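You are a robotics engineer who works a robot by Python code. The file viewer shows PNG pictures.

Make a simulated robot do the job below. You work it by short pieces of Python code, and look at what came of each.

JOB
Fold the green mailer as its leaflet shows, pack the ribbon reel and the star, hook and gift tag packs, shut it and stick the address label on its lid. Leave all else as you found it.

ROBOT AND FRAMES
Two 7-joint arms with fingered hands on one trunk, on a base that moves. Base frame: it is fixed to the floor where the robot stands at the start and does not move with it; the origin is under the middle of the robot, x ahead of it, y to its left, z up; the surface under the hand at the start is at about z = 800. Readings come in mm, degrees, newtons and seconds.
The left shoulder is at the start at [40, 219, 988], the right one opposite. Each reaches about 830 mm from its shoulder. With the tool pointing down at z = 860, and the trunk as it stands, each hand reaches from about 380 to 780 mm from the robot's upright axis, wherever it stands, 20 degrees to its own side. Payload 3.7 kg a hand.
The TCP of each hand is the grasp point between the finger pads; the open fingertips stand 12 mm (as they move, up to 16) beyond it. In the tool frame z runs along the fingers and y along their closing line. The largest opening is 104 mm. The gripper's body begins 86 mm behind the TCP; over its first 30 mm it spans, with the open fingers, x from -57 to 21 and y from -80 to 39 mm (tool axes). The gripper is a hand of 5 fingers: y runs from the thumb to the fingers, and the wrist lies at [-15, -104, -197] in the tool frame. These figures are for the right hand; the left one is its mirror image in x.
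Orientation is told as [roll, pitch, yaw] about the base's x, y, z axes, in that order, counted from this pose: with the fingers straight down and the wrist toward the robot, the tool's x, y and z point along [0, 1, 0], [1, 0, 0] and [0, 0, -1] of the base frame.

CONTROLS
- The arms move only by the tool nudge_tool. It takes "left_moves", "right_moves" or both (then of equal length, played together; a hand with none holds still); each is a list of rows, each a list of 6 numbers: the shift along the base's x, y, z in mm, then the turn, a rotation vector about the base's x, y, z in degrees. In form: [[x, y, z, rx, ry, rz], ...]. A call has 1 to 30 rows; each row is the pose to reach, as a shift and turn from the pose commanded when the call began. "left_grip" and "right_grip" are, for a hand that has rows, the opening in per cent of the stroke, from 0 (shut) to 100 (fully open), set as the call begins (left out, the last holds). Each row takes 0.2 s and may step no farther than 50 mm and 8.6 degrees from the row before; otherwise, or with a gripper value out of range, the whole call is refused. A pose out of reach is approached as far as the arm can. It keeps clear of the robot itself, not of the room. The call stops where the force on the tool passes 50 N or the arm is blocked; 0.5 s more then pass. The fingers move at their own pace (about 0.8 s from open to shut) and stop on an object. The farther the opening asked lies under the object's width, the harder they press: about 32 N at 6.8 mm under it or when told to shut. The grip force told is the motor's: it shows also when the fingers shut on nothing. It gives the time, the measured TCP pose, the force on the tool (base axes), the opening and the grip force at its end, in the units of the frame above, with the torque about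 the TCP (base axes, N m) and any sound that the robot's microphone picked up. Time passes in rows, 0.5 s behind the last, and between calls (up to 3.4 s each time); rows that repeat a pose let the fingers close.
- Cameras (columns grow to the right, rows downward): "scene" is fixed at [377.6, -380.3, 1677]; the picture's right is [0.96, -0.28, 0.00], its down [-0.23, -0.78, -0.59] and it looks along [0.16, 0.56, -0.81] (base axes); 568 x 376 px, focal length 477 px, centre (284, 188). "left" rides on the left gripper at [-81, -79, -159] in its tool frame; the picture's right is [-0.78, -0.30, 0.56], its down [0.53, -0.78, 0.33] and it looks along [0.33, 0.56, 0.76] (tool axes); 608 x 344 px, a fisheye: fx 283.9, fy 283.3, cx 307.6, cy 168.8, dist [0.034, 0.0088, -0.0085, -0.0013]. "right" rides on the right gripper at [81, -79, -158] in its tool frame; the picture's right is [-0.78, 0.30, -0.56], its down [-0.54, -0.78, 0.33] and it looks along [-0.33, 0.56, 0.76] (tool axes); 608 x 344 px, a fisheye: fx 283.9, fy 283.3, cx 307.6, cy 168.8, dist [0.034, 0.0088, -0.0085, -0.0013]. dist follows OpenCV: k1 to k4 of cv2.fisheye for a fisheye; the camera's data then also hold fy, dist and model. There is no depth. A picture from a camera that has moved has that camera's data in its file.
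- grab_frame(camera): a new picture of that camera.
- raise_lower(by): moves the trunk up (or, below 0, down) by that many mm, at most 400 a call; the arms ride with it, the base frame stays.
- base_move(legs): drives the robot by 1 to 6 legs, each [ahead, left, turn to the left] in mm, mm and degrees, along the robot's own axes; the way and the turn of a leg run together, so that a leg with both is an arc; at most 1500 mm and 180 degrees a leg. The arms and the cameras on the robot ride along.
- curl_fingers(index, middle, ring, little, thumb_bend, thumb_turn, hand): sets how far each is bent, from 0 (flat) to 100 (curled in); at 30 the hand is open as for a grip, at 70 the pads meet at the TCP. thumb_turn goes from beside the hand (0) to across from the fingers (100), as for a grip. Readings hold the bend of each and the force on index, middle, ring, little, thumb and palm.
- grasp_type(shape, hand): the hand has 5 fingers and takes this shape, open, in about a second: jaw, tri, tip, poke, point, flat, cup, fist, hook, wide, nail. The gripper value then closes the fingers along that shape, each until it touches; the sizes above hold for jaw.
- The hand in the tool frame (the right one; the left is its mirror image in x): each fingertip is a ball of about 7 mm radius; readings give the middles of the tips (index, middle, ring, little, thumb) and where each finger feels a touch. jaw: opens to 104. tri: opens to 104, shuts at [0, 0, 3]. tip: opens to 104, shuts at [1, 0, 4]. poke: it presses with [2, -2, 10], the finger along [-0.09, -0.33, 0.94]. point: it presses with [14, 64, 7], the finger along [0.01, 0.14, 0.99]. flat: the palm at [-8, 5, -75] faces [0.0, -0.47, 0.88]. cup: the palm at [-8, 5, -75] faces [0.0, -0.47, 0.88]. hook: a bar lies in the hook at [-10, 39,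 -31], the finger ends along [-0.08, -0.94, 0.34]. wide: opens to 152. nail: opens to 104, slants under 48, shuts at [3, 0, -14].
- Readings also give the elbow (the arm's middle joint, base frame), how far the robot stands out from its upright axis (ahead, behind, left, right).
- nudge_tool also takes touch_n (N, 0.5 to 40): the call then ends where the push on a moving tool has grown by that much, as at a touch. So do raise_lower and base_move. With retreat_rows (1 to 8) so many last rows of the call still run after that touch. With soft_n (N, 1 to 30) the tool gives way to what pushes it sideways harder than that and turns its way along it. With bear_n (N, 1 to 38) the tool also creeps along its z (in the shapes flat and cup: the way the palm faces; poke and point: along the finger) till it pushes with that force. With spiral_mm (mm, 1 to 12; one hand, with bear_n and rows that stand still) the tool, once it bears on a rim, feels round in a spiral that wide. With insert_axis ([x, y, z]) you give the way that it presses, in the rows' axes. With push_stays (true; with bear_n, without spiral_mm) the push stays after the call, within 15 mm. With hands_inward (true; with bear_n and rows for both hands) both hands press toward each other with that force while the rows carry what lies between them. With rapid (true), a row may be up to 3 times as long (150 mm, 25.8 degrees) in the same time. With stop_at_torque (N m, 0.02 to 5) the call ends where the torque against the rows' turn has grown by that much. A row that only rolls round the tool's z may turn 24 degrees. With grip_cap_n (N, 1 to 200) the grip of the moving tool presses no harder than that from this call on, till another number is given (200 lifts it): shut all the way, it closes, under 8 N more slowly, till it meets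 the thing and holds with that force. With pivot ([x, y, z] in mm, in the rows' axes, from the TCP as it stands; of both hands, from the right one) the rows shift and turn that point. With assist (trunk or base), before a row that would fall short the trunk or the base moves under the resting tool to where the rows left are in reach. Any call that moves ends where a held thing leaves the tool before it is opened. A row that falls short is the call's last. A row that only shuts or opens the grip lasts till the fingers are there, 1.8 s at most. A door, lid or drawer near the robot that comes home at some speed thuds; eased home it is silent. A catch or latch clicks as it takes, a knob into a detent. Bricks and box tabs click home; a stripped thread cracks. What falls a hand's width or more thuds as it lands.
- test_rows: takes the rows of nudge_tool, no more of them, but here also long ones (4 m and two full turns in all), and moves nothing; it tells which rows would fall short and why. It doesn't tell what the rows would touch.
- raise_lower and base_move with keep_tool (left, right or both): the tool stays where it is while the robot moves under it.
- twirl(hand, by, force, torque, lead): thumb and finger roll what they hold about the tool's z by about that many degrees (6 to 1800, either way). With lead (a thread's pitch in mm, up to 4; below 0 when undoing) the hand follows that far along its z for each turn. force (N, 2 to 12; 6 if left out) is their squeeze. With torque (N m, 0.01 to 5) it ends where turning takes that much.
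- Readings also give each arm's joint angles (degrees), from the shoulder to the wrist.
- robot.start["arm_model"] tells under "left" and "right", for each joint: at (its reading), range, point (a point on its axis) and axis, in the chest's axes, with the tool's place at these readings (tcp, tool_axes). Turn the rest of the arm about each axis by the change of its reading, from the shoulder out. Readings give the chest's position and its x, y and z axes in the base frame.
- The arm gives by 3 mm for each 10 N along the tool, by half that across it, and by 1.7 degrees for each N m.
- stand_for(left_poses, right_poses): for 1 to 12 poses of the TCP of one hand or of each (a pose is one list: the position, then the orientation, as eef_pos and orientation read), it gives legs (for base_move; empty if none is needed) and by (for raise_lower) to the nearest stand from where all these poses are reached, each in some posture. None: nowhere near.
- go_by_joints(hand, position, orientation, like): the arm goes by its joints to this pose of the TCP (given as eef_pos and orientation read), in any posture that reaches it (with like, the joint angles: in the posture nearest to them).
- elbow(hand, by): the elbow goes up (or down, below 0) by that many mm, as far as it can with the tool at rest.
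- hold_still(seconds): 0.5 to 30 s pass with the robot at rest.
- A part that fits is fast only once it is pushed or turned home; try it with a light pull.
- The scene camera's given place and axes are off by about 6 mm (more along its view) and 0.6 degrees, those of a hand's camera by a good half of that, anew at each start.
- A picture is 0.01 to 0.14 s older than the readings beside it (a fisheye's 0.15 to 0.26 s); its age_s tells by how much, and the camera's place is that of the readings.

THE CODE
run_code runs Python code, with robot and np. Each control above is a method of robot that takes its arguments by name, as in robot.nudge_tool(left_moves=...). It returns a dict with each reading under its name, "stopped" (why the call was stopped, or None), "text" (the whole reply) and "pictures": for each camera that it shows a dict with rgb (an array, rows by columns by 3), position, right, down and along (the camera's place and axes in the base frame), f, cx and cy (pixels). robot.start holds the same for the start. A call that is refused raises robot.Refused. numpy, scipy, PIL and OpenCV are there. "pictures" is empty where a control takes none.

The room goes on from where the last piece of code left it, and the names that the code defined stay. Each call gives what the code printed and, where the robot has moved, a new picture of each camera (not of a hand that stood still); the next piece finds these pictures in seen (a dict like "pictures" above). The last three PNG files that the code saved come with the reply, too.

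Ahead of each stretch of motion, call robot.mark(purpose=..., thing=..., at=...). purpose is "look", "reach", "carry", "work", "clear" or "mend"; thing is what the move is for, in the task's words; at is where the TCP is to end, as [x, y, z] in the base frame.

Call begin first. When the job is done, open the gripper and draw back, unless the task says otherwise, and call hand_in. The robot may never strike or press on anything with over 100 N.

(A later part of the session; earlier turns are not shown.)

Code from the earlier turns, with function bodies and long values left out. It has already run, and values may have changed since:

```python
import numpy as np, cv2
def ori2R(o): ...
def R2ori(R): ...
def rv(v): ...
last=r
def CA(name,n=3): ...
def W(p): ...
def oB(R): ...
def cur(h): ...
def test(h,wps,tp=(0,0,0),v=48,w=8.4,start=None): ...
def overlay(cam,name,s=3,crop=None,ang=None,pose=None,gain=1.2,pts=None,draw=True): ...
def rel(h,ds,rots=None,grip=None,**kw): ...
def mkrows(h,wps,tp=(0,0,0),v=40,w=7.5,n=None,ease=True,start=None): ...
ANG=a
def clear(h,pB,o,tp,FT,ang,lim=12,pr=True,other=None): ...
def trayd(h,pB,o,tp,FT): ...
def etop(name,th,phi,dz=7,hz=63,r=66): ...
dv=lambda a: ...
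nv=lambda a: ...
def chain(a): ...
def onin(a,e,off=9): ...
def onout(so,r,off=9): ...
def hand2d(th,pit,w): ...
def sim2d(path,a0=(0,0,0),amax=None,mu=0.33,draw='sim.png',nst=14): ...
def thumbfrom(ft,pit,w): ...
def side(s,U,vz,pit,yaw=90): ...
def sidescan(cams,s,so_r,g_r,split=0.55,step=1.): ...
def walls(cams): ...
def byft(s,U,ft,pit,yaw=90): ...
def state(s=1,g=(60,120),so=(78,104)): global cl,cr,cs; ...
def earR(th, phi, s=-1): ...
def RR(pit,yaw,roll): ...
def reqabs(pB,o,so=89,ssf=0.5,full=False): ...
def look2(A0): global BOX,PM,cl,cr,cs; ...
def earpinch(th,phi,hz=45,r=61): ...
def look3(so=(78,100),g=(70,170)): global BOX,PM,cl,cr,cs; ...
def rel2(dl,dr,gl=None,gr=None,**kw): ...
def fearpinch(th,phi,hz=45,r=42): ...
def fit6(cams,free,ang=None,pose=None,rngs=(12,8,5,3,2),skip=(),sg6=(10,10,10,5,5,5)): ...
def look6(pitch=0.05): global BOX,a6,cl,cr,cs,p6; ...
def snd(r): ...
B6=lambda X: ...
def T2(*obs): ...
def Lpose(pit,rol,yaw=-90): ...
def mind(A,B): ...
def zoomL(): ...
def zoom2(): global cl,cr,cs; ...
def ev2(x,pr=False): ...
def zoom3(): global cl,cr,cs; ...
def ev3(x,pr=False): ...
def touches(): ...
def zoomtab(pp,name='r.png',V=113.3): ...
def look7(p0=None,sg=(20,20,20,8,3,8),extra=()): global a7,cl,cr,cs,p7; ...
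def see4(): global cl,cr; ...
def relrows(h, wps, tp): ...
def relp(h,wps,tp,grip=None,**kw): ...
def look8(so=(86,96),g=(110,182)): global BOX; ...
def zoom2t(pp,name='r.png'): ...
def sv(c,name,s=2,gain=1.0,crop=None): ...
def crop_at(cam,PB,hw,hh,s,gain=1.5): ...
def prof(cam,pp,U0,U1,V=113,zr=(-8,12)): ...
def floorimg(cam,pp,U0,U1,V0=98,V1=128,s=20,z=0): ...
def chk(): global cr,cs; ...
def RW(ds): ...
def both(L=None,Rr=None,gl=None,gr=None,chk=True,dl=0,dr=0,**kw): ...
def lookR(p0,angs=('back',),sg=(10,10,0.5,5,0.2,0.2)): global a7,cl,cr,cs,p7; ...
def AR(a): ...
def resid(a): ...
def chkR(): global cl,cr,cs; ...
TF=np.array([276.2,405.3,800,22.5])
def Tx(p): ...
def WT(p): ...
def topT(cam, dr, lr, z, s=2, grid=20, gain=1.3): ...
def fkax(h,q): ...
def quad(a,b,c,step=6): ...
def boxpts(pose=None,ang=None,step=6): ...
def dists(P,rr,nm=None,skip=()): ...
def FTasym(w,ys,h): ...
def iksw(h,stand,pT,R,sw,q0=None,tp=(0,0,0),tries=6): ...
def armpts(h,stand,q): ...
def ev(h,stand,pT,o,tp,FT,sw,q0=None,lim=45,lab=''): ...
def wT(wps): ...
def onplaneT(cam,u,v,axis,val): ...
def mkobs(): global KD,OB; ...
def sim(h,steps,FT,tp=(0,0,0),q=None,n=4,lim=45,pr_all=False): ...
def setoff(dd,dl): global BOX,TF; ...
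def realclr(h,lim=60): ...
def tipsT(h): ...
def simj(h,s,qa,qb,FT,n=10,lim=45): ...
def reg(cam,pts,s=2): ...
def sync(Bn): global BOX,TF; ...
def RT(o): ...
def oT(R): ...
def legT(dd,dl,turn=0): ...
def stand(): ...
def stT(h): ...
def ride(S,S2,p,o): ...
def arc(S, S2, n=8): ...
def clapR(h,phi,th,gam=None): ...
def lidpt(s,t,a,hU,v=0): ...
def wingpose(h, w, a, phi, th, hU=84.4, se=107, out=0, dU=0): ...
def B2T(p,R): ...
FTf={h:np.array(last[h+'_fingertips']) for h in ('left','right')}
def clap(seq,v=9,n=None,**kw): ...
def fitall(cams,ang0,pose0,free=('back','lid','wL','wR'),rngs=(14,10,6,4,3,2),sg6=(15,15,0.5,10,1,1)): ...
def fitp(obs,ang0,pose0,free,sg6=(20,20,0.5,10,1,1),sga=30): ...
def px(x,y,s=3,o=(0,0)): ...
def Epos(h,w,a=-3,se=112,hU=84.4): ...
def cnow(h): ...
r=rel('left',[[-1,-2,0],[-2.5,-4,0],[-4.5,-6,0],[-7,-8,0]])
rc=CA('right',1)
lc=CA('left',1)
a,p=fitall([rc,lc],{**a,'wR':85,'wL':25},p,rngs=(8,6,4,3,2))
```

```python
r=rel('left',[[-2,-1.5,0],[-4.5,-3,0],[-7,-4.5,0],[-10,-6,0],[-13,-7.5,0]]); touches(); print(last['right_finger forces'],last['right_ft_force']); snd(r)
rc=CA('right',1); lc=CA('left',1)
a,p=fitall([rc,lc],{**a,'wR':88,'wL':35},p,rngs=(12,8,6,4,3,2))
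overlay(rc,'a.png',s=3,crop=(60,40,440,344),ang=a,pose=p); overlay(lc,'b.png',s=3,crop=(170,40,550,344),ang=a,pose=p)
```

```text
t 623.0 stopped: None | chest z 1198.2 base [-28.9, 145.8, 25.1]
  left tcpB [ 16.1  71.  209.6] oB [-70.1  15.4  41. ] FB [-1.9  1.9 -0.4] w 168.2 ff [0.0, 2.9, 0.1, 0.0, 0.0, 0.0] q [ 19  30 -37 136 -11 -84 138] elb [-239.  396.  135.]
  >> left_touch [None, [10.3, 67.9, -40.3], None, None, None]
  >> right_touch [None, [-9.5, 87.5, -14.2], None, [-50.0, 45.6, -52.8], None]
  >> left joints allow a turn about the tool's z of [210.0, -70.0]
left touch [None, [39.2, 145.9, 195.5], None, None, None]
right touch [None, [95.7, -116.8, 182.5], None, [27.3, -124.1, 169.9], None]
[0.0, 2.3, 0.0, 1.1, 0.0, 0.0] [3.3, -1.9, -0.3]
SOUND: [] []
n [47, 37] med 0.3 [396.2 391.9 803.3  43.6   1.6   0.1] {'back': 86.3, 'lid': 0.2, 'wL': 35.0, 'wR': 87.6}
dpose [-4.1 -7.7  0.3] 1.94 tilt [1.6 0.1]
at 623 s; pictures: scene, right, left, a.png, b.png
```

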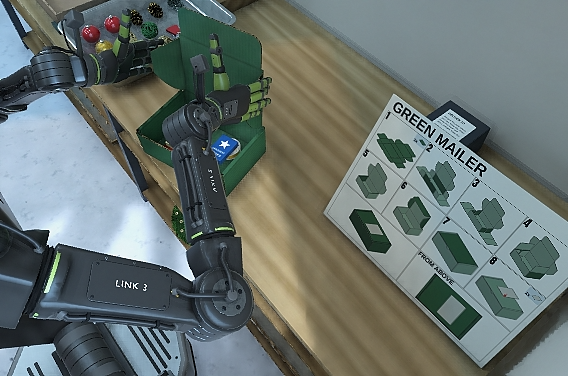

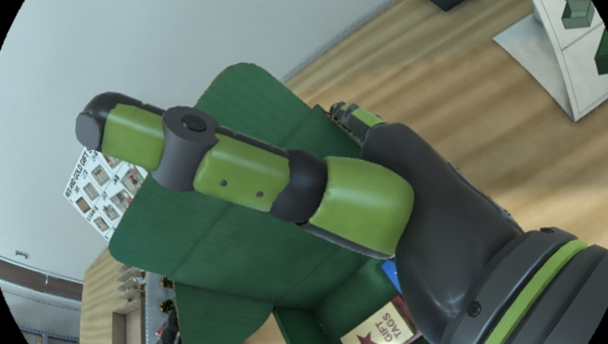

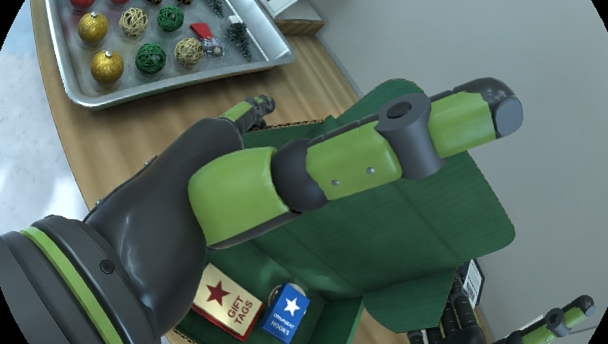

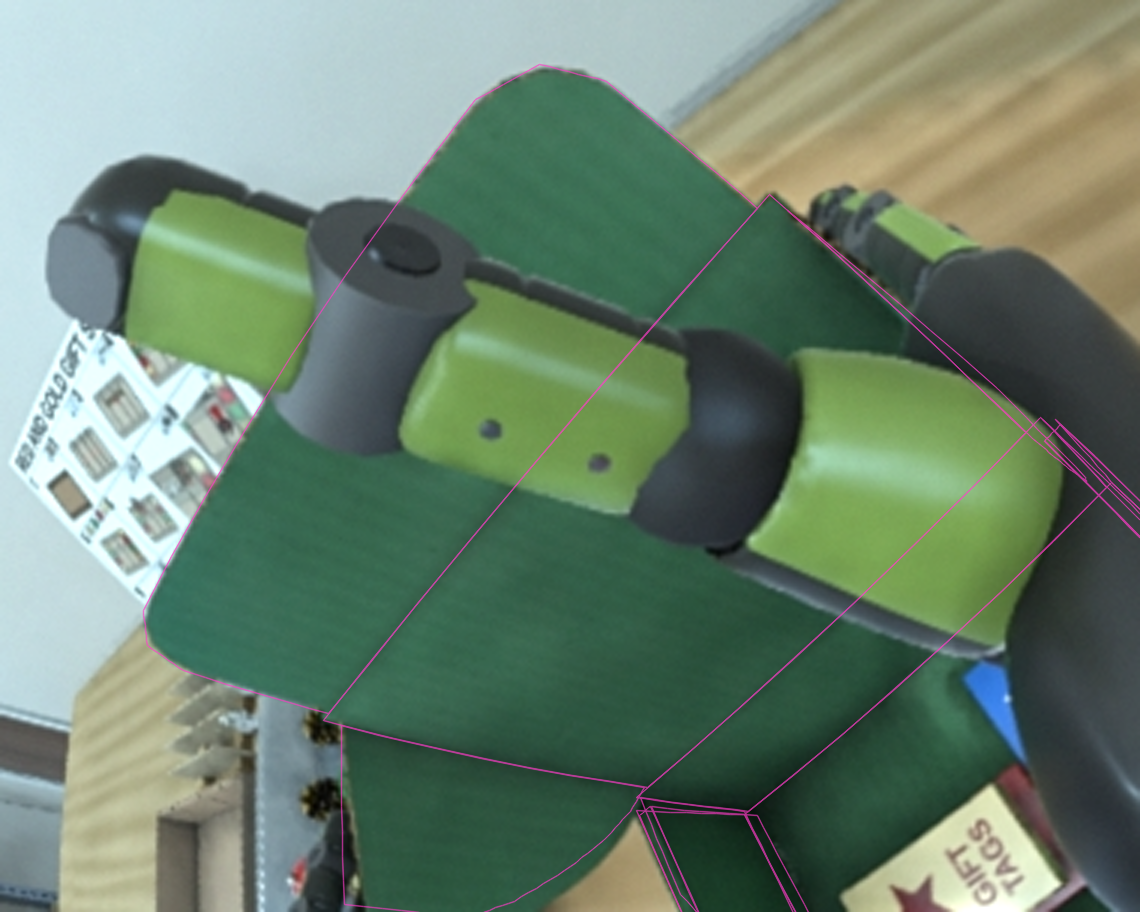

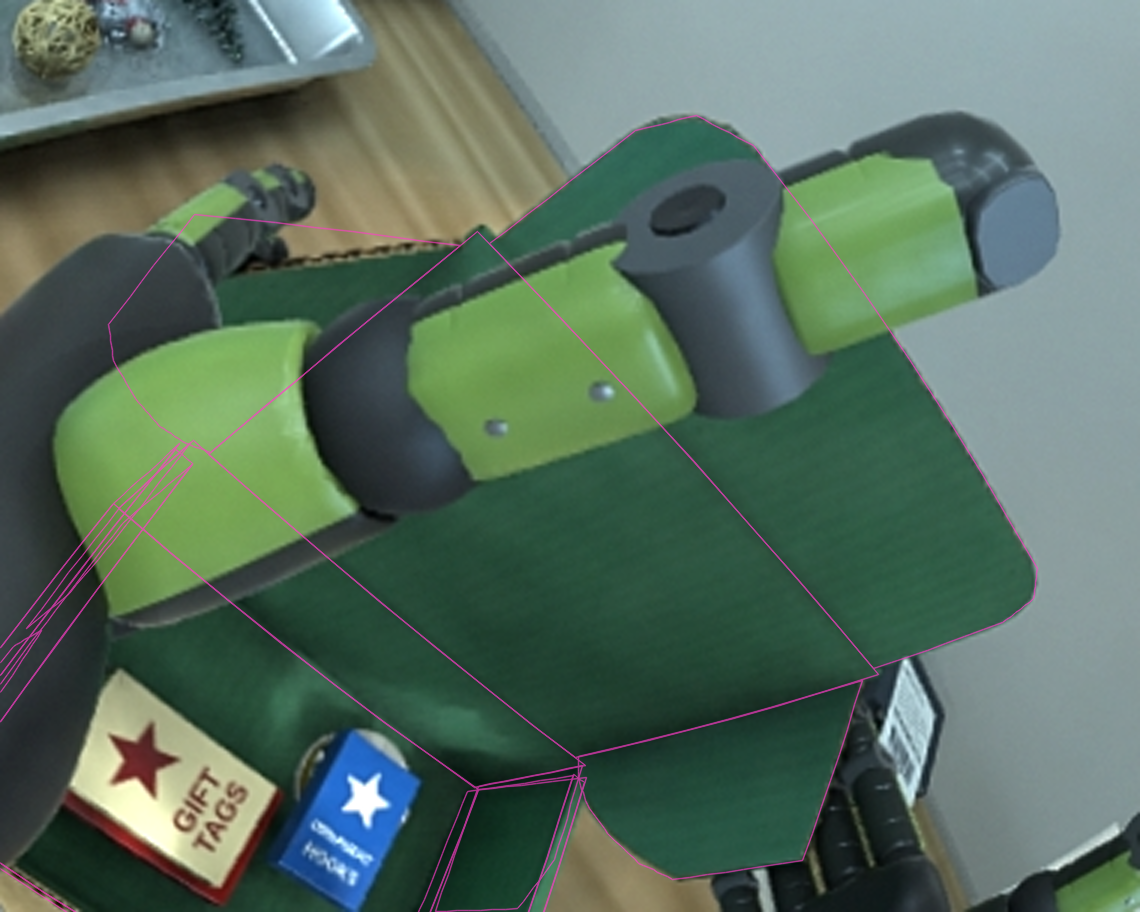

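```python
BOX=np.array(p[:4]); BOX[2]=803; ANG.update({k:a[k] for k in ('back','lid','wR')}); ANG['wL']=46; mkobs()
hU=77.8+77*np.cos(np.radians(ANG['back'])); aL=-(90-ANG['back'])+ANG['lid']
cpt={h:np.array(last[h+'_touch'][1]) for h in ('left','right')}
cL=cnow('left'); cR=cnow('right'); print(cL,cR,[Epos('left',w,aL,118,hU).round(1) for w in (42,46,50)],oB(cur('left')[1]),oB(cur('right')[1]),BOX[3]-TF[3])
def about(pv,psi,pt): return pv+rv([0,0,psi])@(np.array(pt)-pv)
E0=Epos('left',46,aL,118,hU); RL0=rv([0,0,-BOX[3]])@cur('left')[1]; RR0=rv([0,0,-BOX[3]])@cur('right')[1]
wl=[];wr=[]
for w,psi,dphi,dr_ in ((54,-3.5,1,-1),(63,-7.5,2,-2),(72,-11.5,3,-3),(80,-15,4,-4)):
    wl.append((about(cR,psi,cL+Epos('left',w,aL,118,hU)-E0),R2ori(rv([0,0,psi+dphi])@RL0)))
    wr.append((cR,R2ori(rv([0,0,psi+dr_])@RR0)))
print(wl[-1],wr[-1])
r=both(mkrows('left',wl,cpt['left'],6,3,n=11),mkrows('right',wr,cpt['right'],6,3,n=11)); touches(); snd(r)
pw=W(cR); pn=np.r_[pw[:2]+(rv([0,0,-15])@(BOX[:3]-pw))[:2],803,BOX[3]-15,0,0]
rc=CA('right',1); lc=CA('left',1)
a,p=fitall([rc,lc],{**ANG,'wR':90,'wL':80},pn,rngs=(14,10,6,4,3,2))
overlay(rc,'a.png',s=3,crop=(60,40,440,344),ang=a,pose=p); overlay(lc,'b.png',s=3,crop=(170,40,550,344),ang=a,pose=p)
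```

```text
[ 48.4 152.  195.5] [  96.  -112.5  182.5] [array([ 45.9, 161.2, 196. ]), array([ 42.4, 158. , 196.2]), array([ 39.2, 154.5, 196.4])] [-70.1  15.4  39.1] [ 70.3  16.  -42.5] 19.14888944802607
(array([ 91.4, 126.4, 196.6]), array([-70.1,  15.4,  28.1])) (array([  96. , -112.5,  182.5]), array([ 70.3,  16. , -61.5]))
t 625.8 stopped: None | chest z 1198.2 base [-28.9, 145.8, 25.1]
  left tcpB [ 53.7  60.4 208.8] oB [-70.   15.3  28.7] FB [0.1 3.9 1.2] w 168.2 ff [0.2, 3.6, 0.0, 0.0, 0.0, 0.0] q [ 23  35 -35 128   4 -70 134] elb [-198.  431.  159.]
  right tcpB [ 70.5 -30.4 211.5] oB [ 70.2  15.9 -61.3] FB [-0.3 -3.8  0.2] w 166.8 ff [0.1, 2.8, 0.7, 0.0, 0.0, 0.0] q [ 47  18 -60 109   0 -74 147] elb [-317. -260.  196.]
  >> left_touch [None, [9.2, 93.5, -7.5], None, None, None]
  >> right_touch [None, [-10.3, 88.1, -14.8], [-30.1, 42.4, -59.8], None, None]
  >> left joints allow a turn about the tool's z of [340.0, -90.0]
  >> right joints allow a turn about the tool's z of [100.0, -250.0]
left touch [None, [126.5, 111.8, 178.3], None, None, None]
right touch [None, [95.2, -112.0, 182.9], [30.6, -96.1, 192.1], None, None]
SOUND: [] []
n [36, 31] med 0.2 [404.8 420.2 802.9  31.1   2.2  -0.2] {'back': 88.8, 'lid': -4.0, 'wL': 80.0, 'wR': 91.0}
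dpose [25.8 14.6 -0.1] -12.55 tilt [ 2.2 -0.2]
at 626 s; pictures: scene, right, left, a.png, b.png
```

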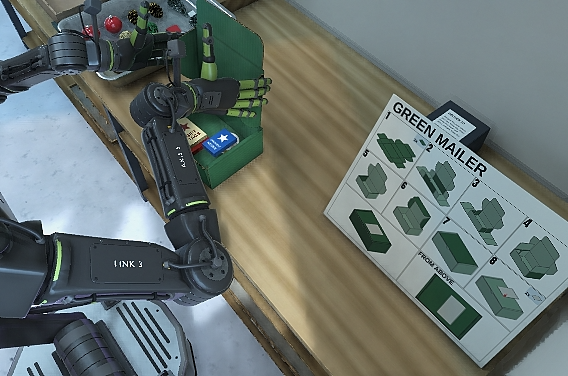

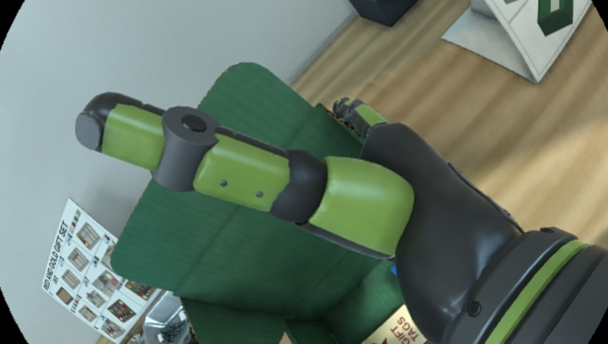

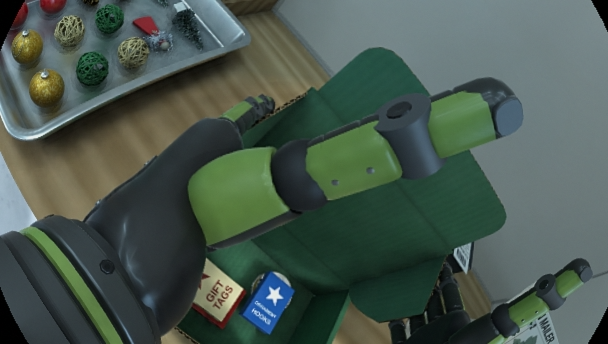

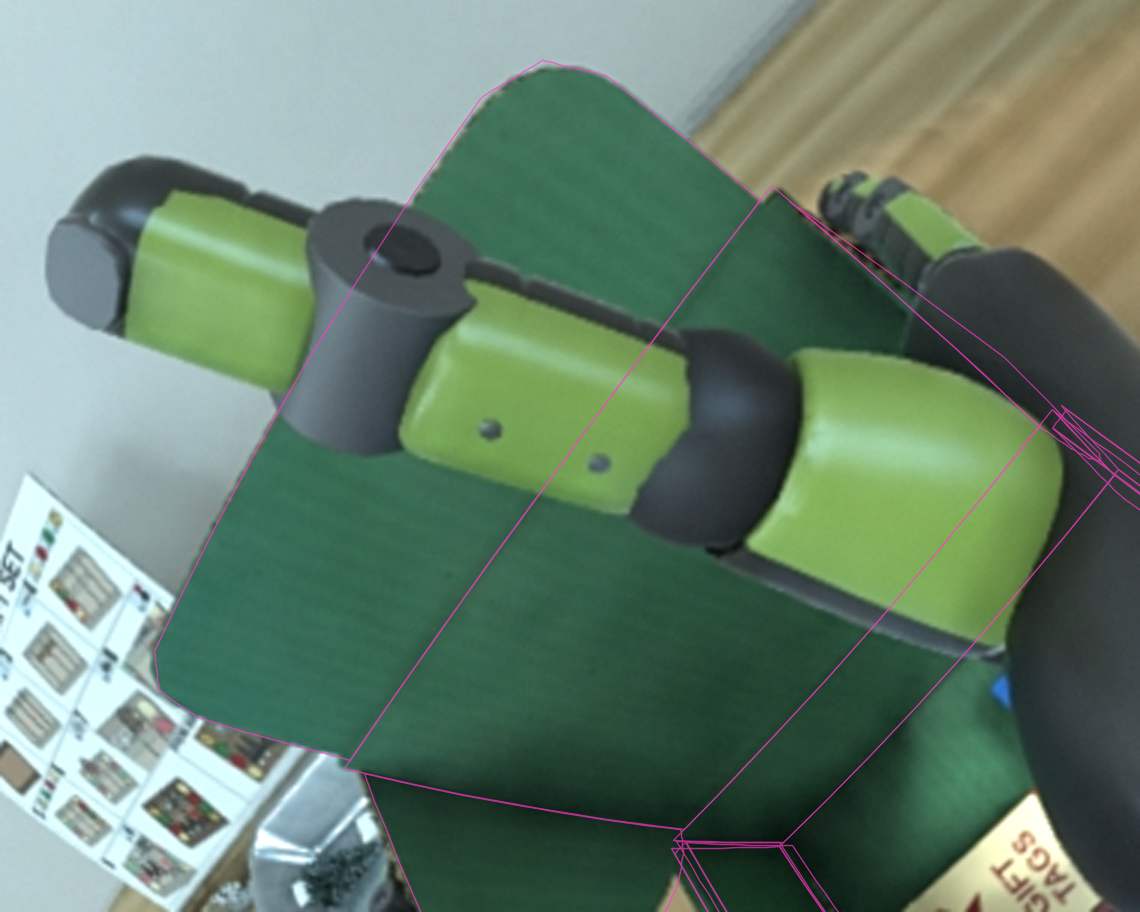

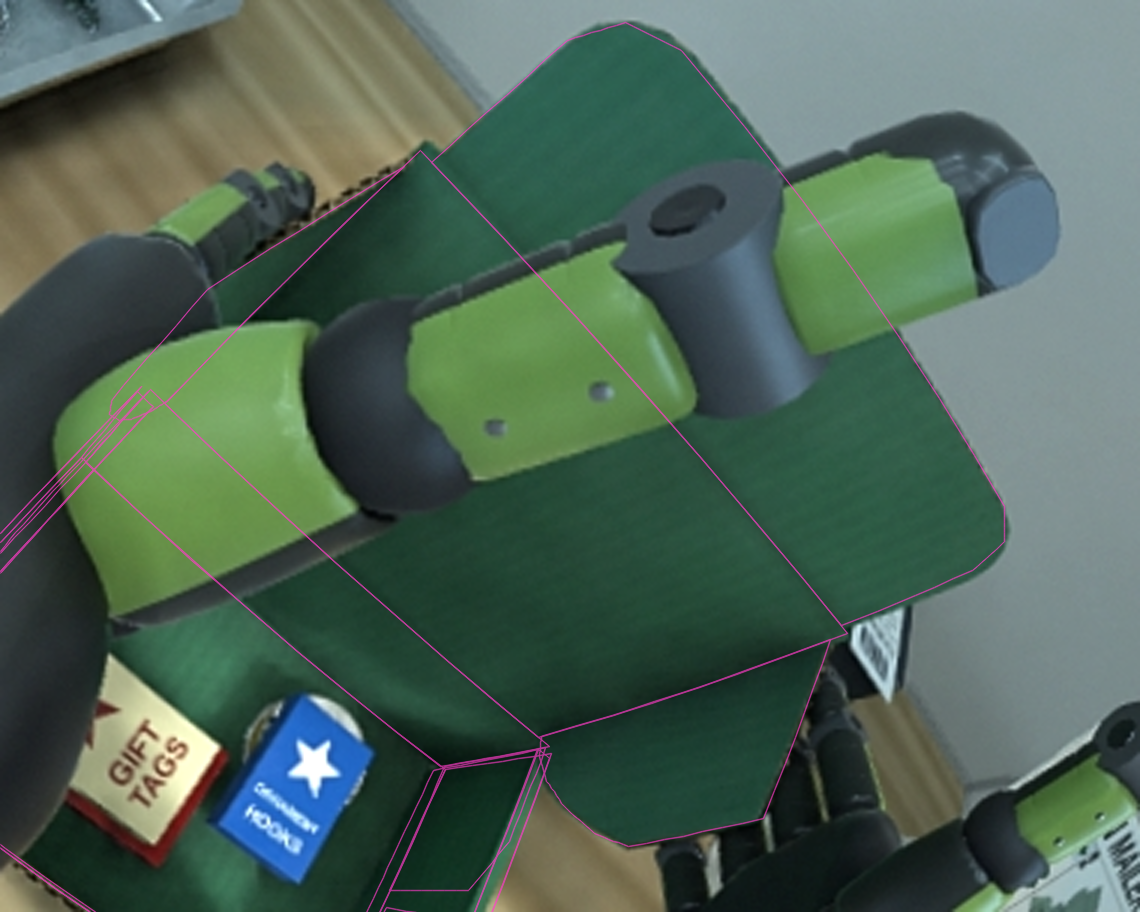

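```python
a,p=fitall([rc,lc],{**a,'back':86,'lid':0},np.r_[p[:4],0,0],rngs=(5,3,2),sg6=(15,15,0.5,10,0.2,0.2))
BOX=np.array(p[:4]); BOX[2]=803; ANG.update({k:a[k] for k in ('back','lid','wR','wL')}); mkobs()
hU=77.8+77*np.cos(np.radians(ANG['back'])); aL=-(90-ANG['back'])+ANG['lid']
cpt={h:np.array(last[h+'_touch'][1]) for h in ('left','right')}
cL=cnow('left'); cR=cnow('right'); print(cL,cR,hU,aL,oB(cur('left')[1]),oB(cur('right')[1]))
RL0=rv([0,0,-BOX[3]])@cur('left')[1]; RR0=rv([0,0,-BOX[3]])@cur('right')[1]
robot.mark(purpose='work',thing='lid wings',at=W([20,45,210]).round().tolist())
wl=[(cL+[-0.5,-11,0],R2ori(rv([0,0,-5])@RL0))]; wr=[(cR+[0,2,0],R2ori(rv([0,0,-5])@RR0))]
r=both(mkrows('left',wl,cpt['left'],6,3,n=5),mkrows('right',wr,cpt['right'],6,3,n=5)); touches(); snd(r)
rc=CA('right',1); lc=CA('left',1)
a,p=fitall([rc,lc],{**ANG,'wR':96,'wL':95},np.r_[BOX,0,0],rngs=(8,6,4,3,2),sg6=(15,15,0.5,10,0.2,0.2))
overlay(rc,'a.png',s=3,crop=(60,40,440,344),ang=a,pose=p); overlay(lc,'b.png',s=3,crop=(170,40,550,344),ang=a,pose=p)
```

```text
n [36, 32] med 0.26 [404.2 421.2 799.9  30.9  -0.   -0. ] {'back': 86.4, 'lid': -3.7, 'wL': 80.0, 'wR': 91.0}
dpose [26.  15.7 -3.1] -12.76 tilt [-0. -0.]
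[ 76.8 115.9 178.3] [  95.6 -109.2  182.9] 82.59385058982683 -7.304138457492627 [-70.   15.3  41.4] [ 70.2  15.9 -48.6]
t 627.3 stopped: None | chest z 1199.3 base [-28.9, 145.8, 25.1]
  left tcpB [ 11.3  46.8 208.9] oB [-69.9  15.2  36.6] FB [ 0.4  4.2 -1. ] w 168.2 ff [0.0, 4.2, 0.1, 0.0, 0.1, 0.0] q [ 23  38 -34 129   9 -66 131] elb [-313.  373.  166.]
  right tcpB [ 61.7 -30.7 211.6] oB [ 70.4  15.6 -53.8] FB [-0.2 -4.6  0.1] w 166.8 ff [0.0, 3.3, 0.5, 0.4, 0.1, 0.1] q [ 48  15 -62 106  -5 -78 150] elb [-269. -323.  195.]
  >> left_touch [None, [10.1, 96.8, -9.2], None, None, None]
  >> right_touch [None, [-10.1, 88.1, -15.7], [-30.7, 42.5, -60.8], None, None]
  >> left joints allow a turn about the tool's z of [350.0, -90.0]
  >> right joints allow a turn about the tool's z of [90.0, -250.0]
left touch [None, [77.8, 111.3, 177.4], None, None, None]
right touch [None, [96.5, -109.0, 183.8], [30.0, -101.8, 192.0], None, None]
SOUND: [] []
n [28, 50] med 0.16 [404.8 423.8 801.7  30.    0.   -0. ] {'back': 85.6, 'lid': -1.9, 'wL': 95.0, 'wR': 96.3}
dpose [ 1.8  1.9 -1.3] -0.87 tilt [ 0. -0.]
at 627 s; pictures: scene, right, left, a.png, b.png
```

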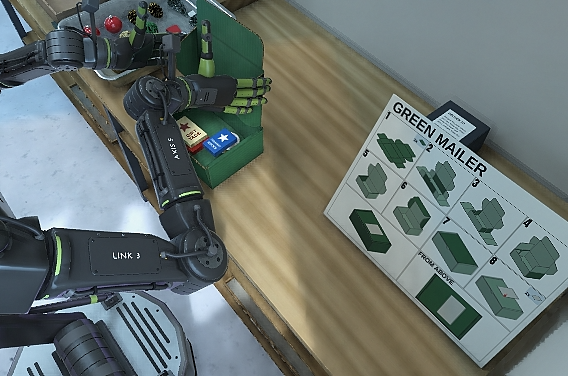

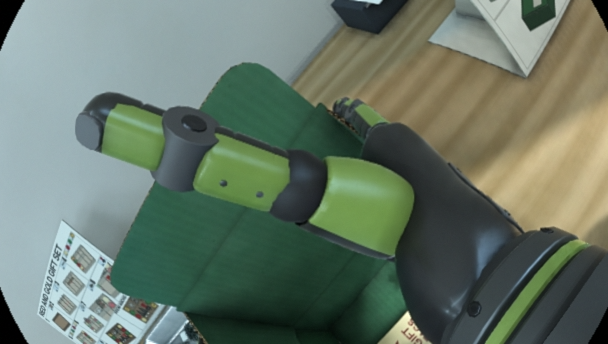

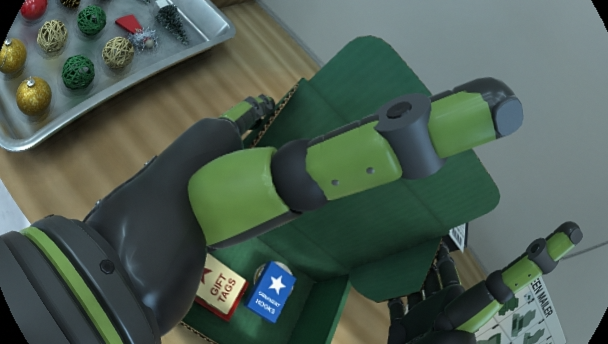

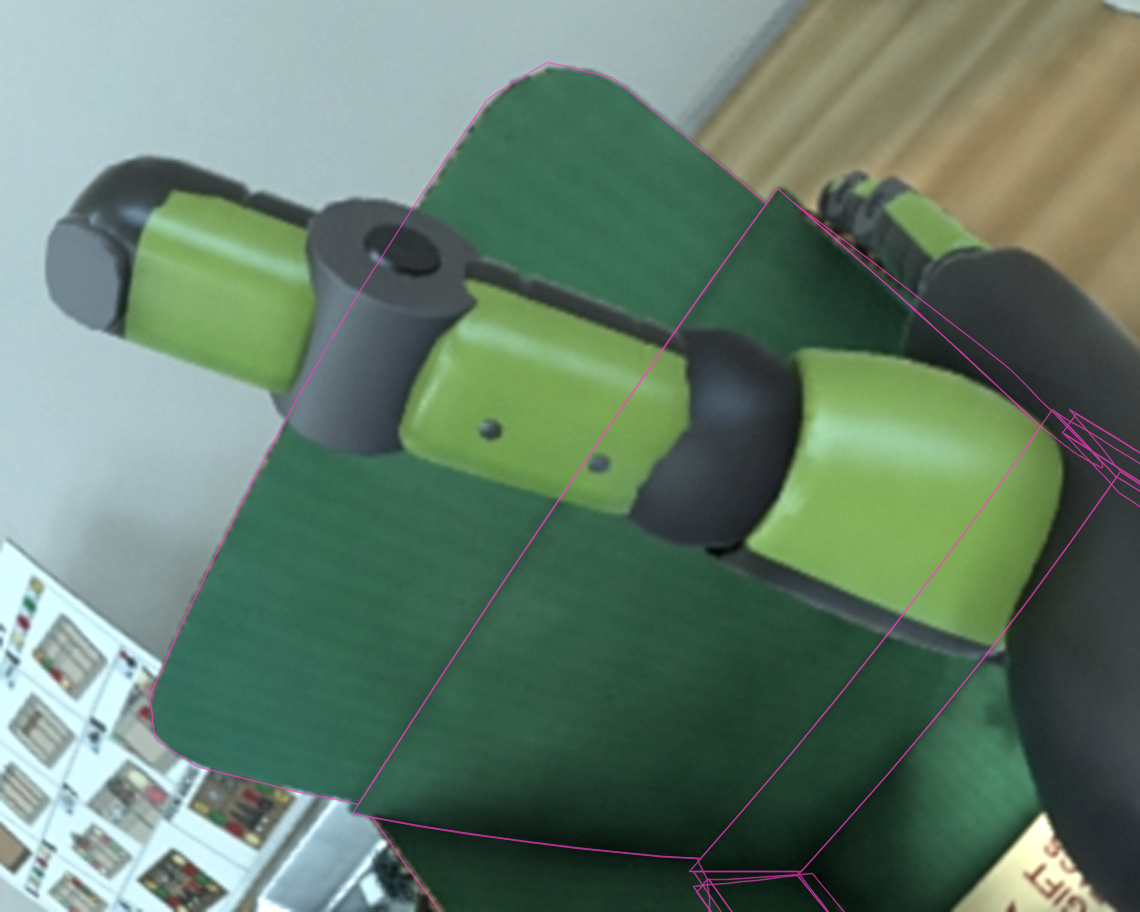

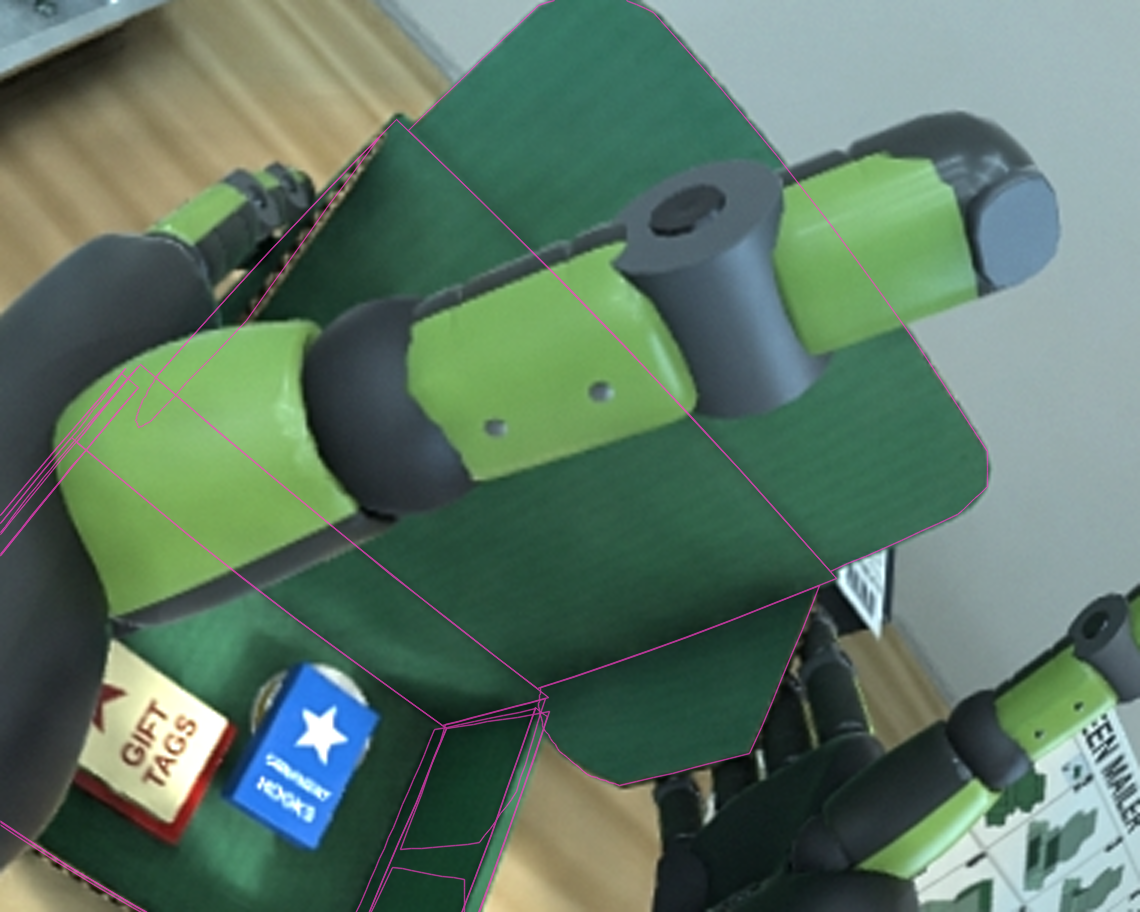

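```python
BOX=np.array(p[:4]); BOX[2]=803; ANG.update({k:a[k] for k in ('back','lid','wR','wL')}); mkobs()
cpt={h:np.array(last[h+'_touch'][1]) for h in ('left','right')}
c0={h:cnow(h) for h in cpt}; R0={h:rv([0,0,-BOX[3]])@cur(h)[1] for h in cpt}
H0=np.array([83.7,0,75.5]); a0=-6.3; print(c0)
def lidwp(h,aa,rot,dip,hs):
    Ry=rv([0,-(aa-a0),0]); d=Ry@(c0[h]-H0); return (H0+[-hs,0,0]+d+[0,0,-dip],R2ori(rv([0,-rot,0])@R0[h]))
full=[(-6.3,0,0,2,0),(2,7,1,3.5,3),(10,14,2,3.5,5),(18,20,3,3,5.5),(30,23,4,2,5.5),(41,24,5,1.5,5.5),(52,24,5,1,5.5)]
S=stand()
for h in ('right','left'):
    st=[]
    for aa,rr_,rl_,dip,hs in full:
        pp,oo=lidwp(h,aa,rr_ if h=='right' else rl_,dip,hs); st.append((S,*B2T(pp,ori2R(oo))))
        print(h,aa,pp.round(),oo.round(),clear(h,pp,oo,cpt[h],np.array(last[h+'_fingertips']),{'back':85.6+hs*0.75,'lid':aa+4.4-hs*0.75},lim=14,pr=False))
    sim(h,st,FTf[h],tp=cpt[h],lim=-50,n=2)
    test(h,[lidwp(h,aa,rr_ if h=='right' else rl_,dip,hs) for aa,rr_,rl_,dip,hs in full],tp=cpt[h],v=12,w=4)
```

```text
{'left': array([ 74.3, 110.5, 177.4]), 'right': array([  96.4, -109.5,  183.8])}
right -6.3 [  96. -110.  182.] [ 70.  16. -53.] {'lid': (-4, 'M3', 'out', [261, -113]), 'wR': (-7, 'M2', 'out', [266, -123])}
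right 2 [  78. -110.  181.] [ 76.  11. -52.] {'lid': (-4, 'M3', 'out', [259, -113]), 'wR': (-7, 'M2', 'out', [265, -124])}
right 10 [  60. -110.  180.] [ 82.   7. -51.] {'lid': (-4, 'M3', 'in', [259, -113]), 'wR': (-7, 'M2', 'out', [265, -124])}
right 18 [  45. -110.  176.] [ 86.   3. -50.] {'lid': (-4, 'M3', 'in', [260, -113]), 'wR': (-7, 'M1', 'out', [277, -149])}
right 30 [  24. -110.  168.] [ 89.   1. -50.] {'lid': (-4, 'M3', 'in', [261, -113]), 'wR': (-7, 'M1', 'out', [284, -147])}
right 41 [   7. -110.  157.] [ 89.   1. -50.] {'lid': (-4, 'M3', 'in', [262, -113]), 'wR': (-7, 'M2', 'out', [273, -122])}
right 52 [  -7. -110.  142.] [ 89.   1. -50.] {'lid': (-4, 'M3', 'in', [262, -113]), 'tuck': (12, 'I2', 'in', [303, -124]), 'efR': (14, 'L3', 'in', [-171, -171]), 'wR': (-8, 'M2', 'out', [275, -120]), 'ssR': (10, 'L3', 'out', [-32, -205]), 'siR': (13, 'L3', 'in', [-32, -186])}
[ 211 -151  184] [ 76  11 -46] q [ 43  16 -65 109 -17 -75 155] e0 D388 elb [-127 -413  179] {}
[ 194 -152  183] [ 82   7 -45] q [ 39  18 -69 110 -29 -73 161] e0 D381 elb [-145 -422  165] {}
[ 178 -154  179] [ 86   3 -45] q [ 36  19 -72 110 -40 -71 167] e0 D382 elb [-161 -428  155] {}
[ 158 -156  171] [ 89   1 -45] q [ 32  20 -74 111 -48 -71 170] e0 D380 elb [-176 -433  146] {}
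[ 141 -157  160] [ 89   1 -45] q [ 29  21 -76 111 -53 -71 172] e0 D378 elb [-191 -436  138] {}
[ 126 -159  145] [ 89   1 -45] q [ 24  21 -74 111 -57 -69 172] e0 D379 elb [-214 -435  125] {}
every row is in reach
right fingertips at the last pose, as now bent (base frame): [[455.0, 318.0, 967.0], [461.0, 327.0, 946.0], [457.0, 315.0, 924.0], [432.0, 310.0, 900.0], [303.0, 303.0, 1065.0]]
left -6.3 [ 74. 110. 175.] [-70.  15.  37.] {'wL': (-3, 'M3', 'out', [253, 130])}
left 2 [ 57. 110. 171.] [-71.  14.  37.] {'wL': (-3, 'M3', 'out', [251, 130])}
left 10 [ 41. 110. 167.] [-71.  14.  37.] {'lid': (12, 'I3', 'in', [274, 116]), 'wL': (-3, 'M3', 'out', [251, 131])}
left 18 [ 28. 110. 162.] [-72.  13.  37.] {'lid': (10, 'I3', 'in', [274, 116]), 'wL': (-3, 'M3', 'out', [252, 131])}
left 30 [ 10. 110. 150.] [-72.  12.  37.] {'lid': (6, 'I3', 'in', [274, 116]), 'wL': (-3, 'M3', 'out', [253, 131])}
left 41 [ -3. 110. 136.] [-73.  11.  37.] {'lid': (4, 'I3', 'in', [272, 116]), 'wL': (-3, 'M3', 'out', [254, 131])}
left 52 [-13. 110. 120.] [-73.  11.  37.] {'lid': (1, 'I3', 'in', [270, 116]), 'efL': (10, 'L3', 'out', [-168, 144]), 'wL': (-3, 'M3', 'out', [254, 131]), 'soL': (8, 'L3', 'out', [-58, 213]), 'ssL': (6, 'L3', 'out', [-58, 193]), 'siL': (13, 'L3', 'in', [-58, 191])}
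[169  66 174] [-71  14  43] q [ 19  39 -34 131   5 -65 132] e0 D290 elb [-252  287  165] {}
[153  65 170] [-71  14  43] q [ 15  39 -34 134   2 -64 134] e0 D278 elb [-268  289  161] {}
[140  63 165] [-72  13  43] q [ 12  40 -35 135  -2 -62 135] e0 D270 elb [-283  290  157] {}
[122  62 153] [-72  12  42] q [  6  40 -35 137  -8 -60 136] e0 D263 elb [-306  291  153] {}
[109  61 139] [-73  11  42] q [  1  40 -35 137 -14 -56 138] e0 D263 elb [-327  290  150] {}
[ 99  60 123] [-73  11  42] q [ -2  39 -36 136 -18 -54 140] e0 D267 elb [-344  289  148] {}
every row is in reach
left fingertips at the last pose, as now bent (base frame): [[335.0, 514.0, 947.0], [337.0, 514.0, 924.0], [320.0, 516.0, 906.0], [293.0, 501.0, 895.0], [254.0, 425.0, 1084.0]]
at 627 s; pictures: scene
```

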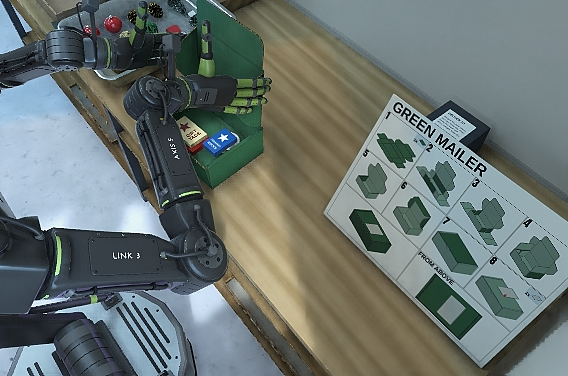

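```python
robot.mark(purpose='work',thing='lid',at=W([-30,-30,175]).round().tolist())
full=[(-6.3,0,0,2,0),(2,6,0.5,3.5,3),(10,12,1,3.5,5),(18,17,1.5,3,5.5),(30,20,2,2,5.5),(41,21,2,1.5,5.5),(52,21,2,1,5.5)]
def lidrun(sq,n,**kw):
    return both(mkrows('left',[lidwp('left',aa,rl_,dip,hs) for aa,rr_,rl_,dip,hs in sq],cpt['left'],6,3,n=n),mkrows('right',[lidwp('right',aa,rr_,dip,hs) for aa,rr_,rl_,dip,hs in sq],cpt['right'],6,3,n=n),**kw)
r=lidrun(full[:4],10); touches(); snd(r)
rc=CA('right',1); lc=CA('left',1); sc=CA('scene',1)
a,p=fitall([rc,lc],{**ANG,'back':89,'lid':18},np.r_[BOX,0,0],rngs=(12,8,6,4,3,2),sg6=(15,15,0.5,10,1,0.2))
overlay(rc,'a.png',s=3,crop=(60,40,440,344),ang=a,pose=p); overlay(lc,'b.png',s=3,crop=(170,40,550,344),ang=a,pose=p); sv(sc,'s.png',5,1.2,crop=(100,0,300,200))
```

```text
t 629.8 stopped: None | chest z 1198.8 base [-28.9, 145.8, 25.1]
  left tcpB [-39.3  44.3 192.8] oB [-70.8  13.7  36.8] FB [-0.2  5.   2.6] w 168.2 ff [0.0, 3.7, 0.0, 0.0, 0.0, 0.0] q [ 13  39 -34 136   1 -65 133] elb [-364.  377.  154.]
  right tcpB [  1.7 -32.1 193.8] oB [ 84.    5.2 -50.4] FB [ 0.4 -3.5  1.7] w 166.8 ff [0.0, 3.3, 0.0, 0.7, 0.1, 0.0] q [ 27  15 -60 113 -38 -66 154] elb [-353. -322.  121.]
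  >> left_touch [None, [7.6, 97.6, -8.2], None, None, None]
  >> right_touch [None, [-8.4, 89.3, -15.1], None, [-51.9, 49.2, -54.7], None]
  >> left joints allow a turn about the tool's z of [340.0, -90.0]
  >> right joints allow a turn about the tool's z of [100.0, -350.0]
left touch [None, [29.7, 108.7, 165.3], None, None, None]
right touch [None, [45.7, -110.3, 179.0], None, [-15.9, -104.8, 143.6], None]
SOUND: [] []
n [25, 44] med 0.31 [403.1 422.5 792.9  29.8  -7.2  -0.2] {'back': 87.0, 'lid': 8.7, 'wL': 95.0, 'wR': 96.3}
dpose [ -2.1  -0.3 -10.1] -0.18 tilt [-7.2 -0.2]
at 630 s; pictures: scene, right, left, a.png, b.png, s.png
```

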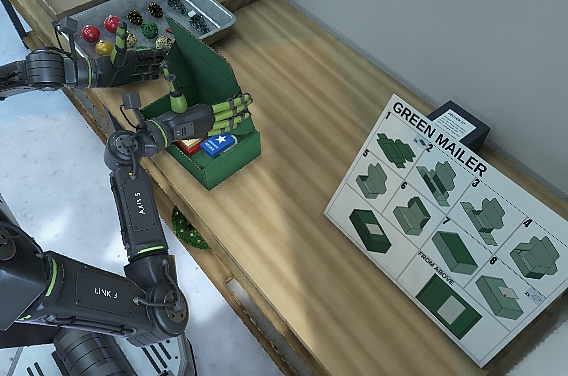

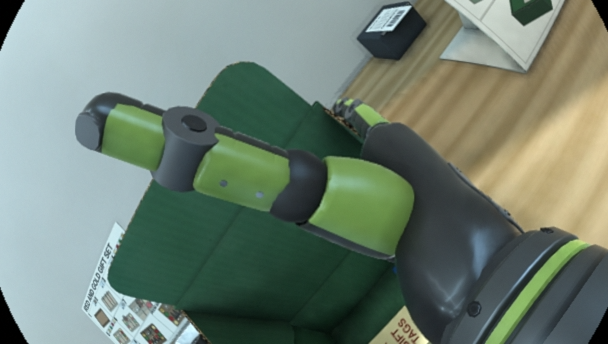

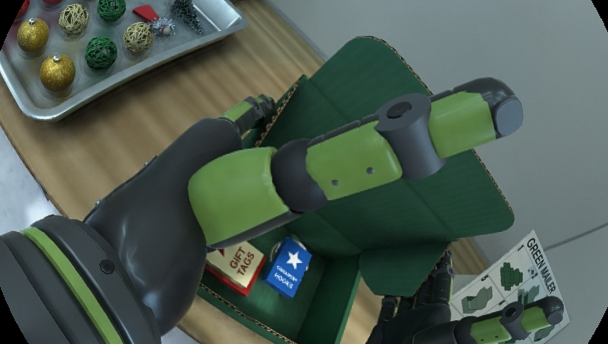

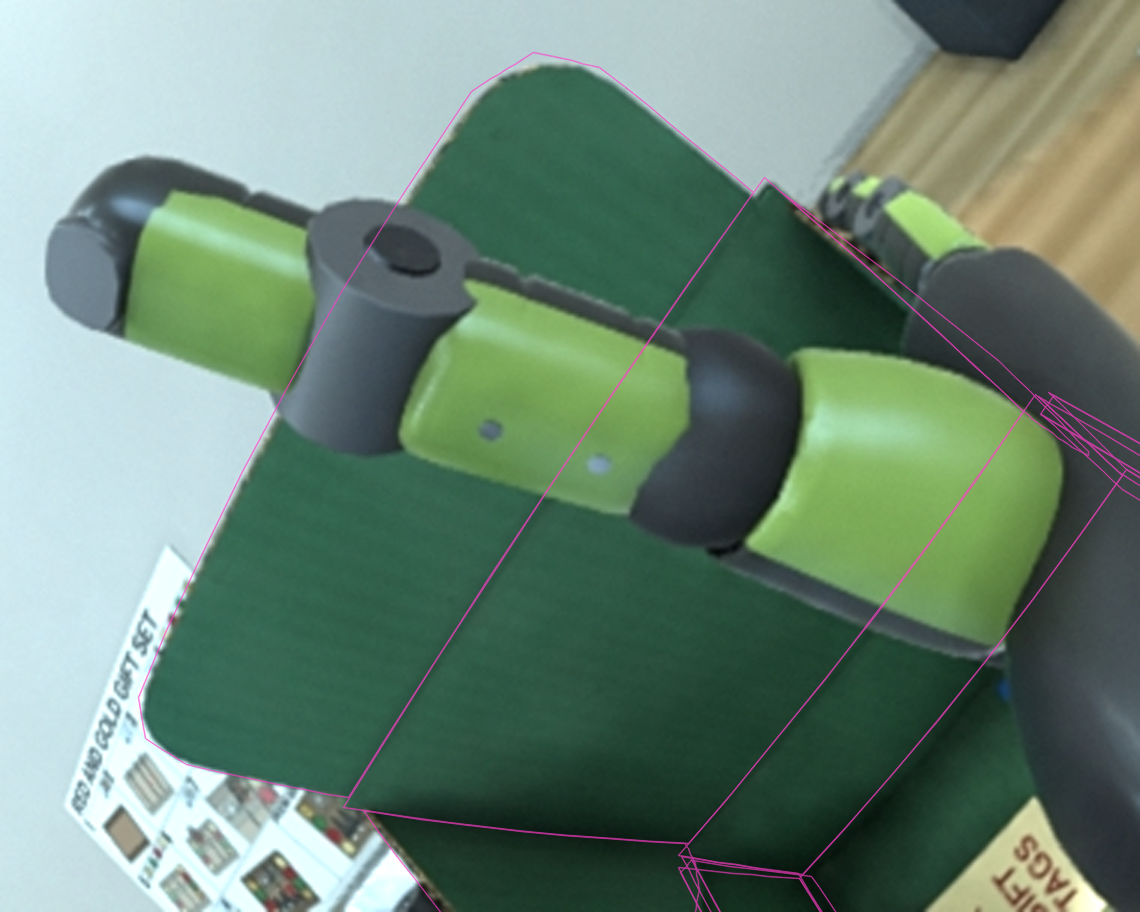

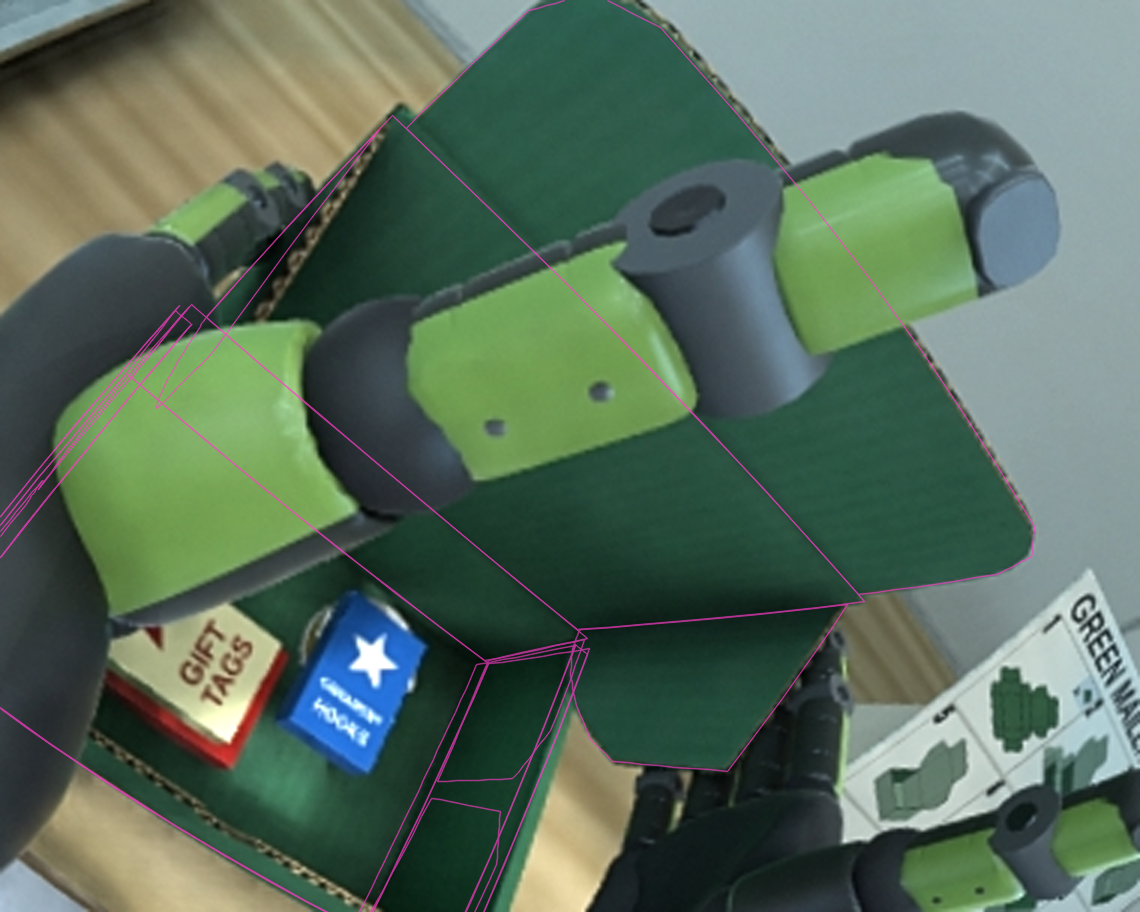

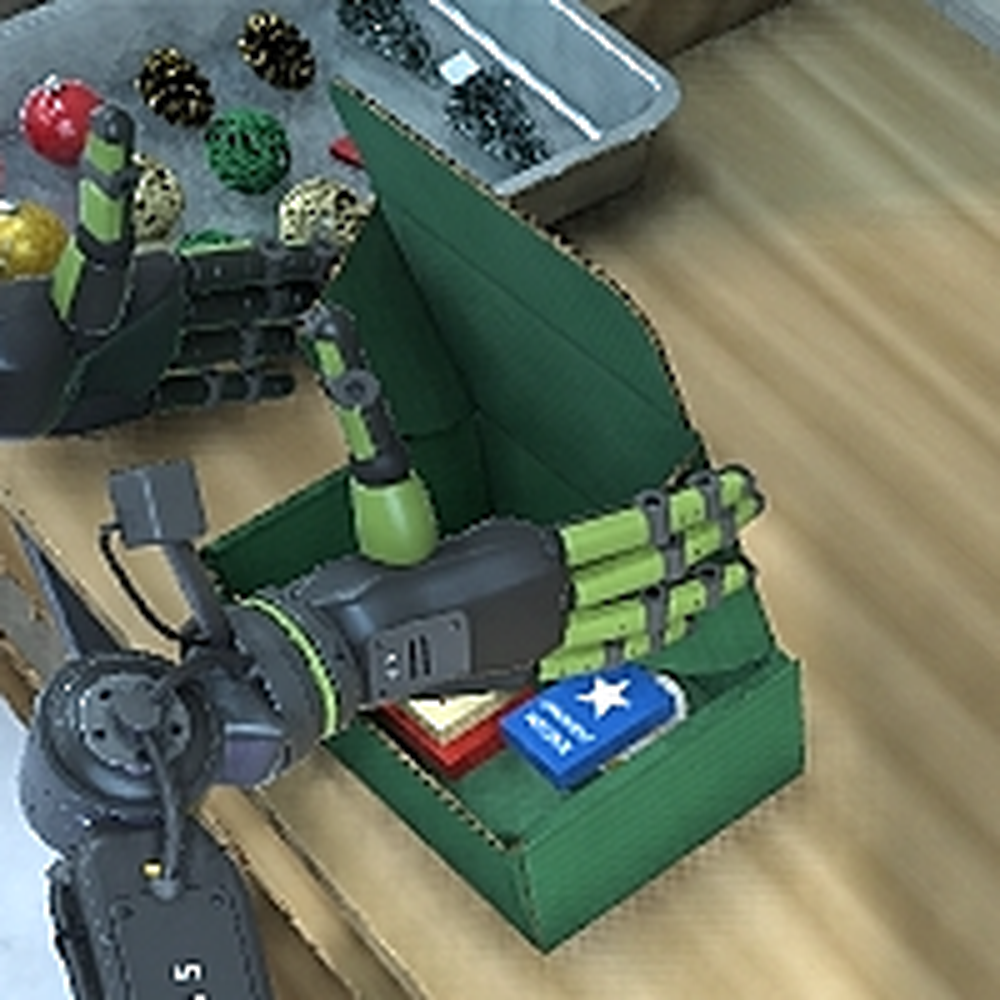

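```python
r=lidrun([(26,19,2,2,5.5),(35,20.5,2,1,5.5)],6); touches(); snd(r)
rc=CA('right',1); lc=CA('left',1); sc=CA('scene',2)
a,p=fitall([rc,lc],{**ANG,'back':90,'lid':35},np.r_[BOX,0,0],rngs=(8,6,4,3,2),sg6=(5,5,0.05,3,0.02,0.02))
overlay(rc,'a.png',s=3,crop=(60,40,440,344),ang=a,pose=p); overlay(lc,'b.png',s=3,crop=(170,40,550,344),ang=a,pose=p); sv(sc,'s.png',5,1.2,crop=(100,0,300,200))
```

```text
t 631.4 stopped: None | chest z 1199.2 base [-28.9, 145.8, 25.1]
  left tcpB [-63.1  46.9 173.9] oB [-71.5  14.   36.8] FB [0.4 3.3 0.7] w 168.2 ff [0.0, 2.4, 0.0, 0.1, 0.0, 0.0] q [  7  40 -35 138  -6 -62 136] elb [-394.  381.  151.]
  right tcpB [-25.6 -31.5 179.5] oB [ 86.5   2.6 -50.3] FB [ 1.1 -3.7  1.5] w 166.9 ff [0.0, 3.9, 0.0, 0.4, 0.0, 0.1] q [ 18  15 -59 114 -49 -62 156] elb [-396. -317.  104.]
  >> left_touch [None, [7.1, 95.6, -7.0], None, None, None]
  >> right_touch [None, [-6.4, 89.7, -11.8], None, None, None]
  >> left joints allow a turn about the tool's z of [60.0, -90.0]
  >> right joints allow a turn about the tool's z of [100.0, -340.0]
left touch [None, [5.0, 108.9, 146.4], None, None, None]
right touch [None, [22.1, -108.0, 169.8], None, None, None]
SOUND: [] []
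n [20, 31] med 0.61 [389.3 426.4 803.   25.2   0.    0. ] {'back': 91.3, 'lid': 20.6, 'wL': 95.0, 'wR': 93.4}
dpose [-12.1  10.1  -0. ] -4.79 tilt [0. 0.]
at 632 s; pictures: scene, right, left, a.png, b.png, s.png
```

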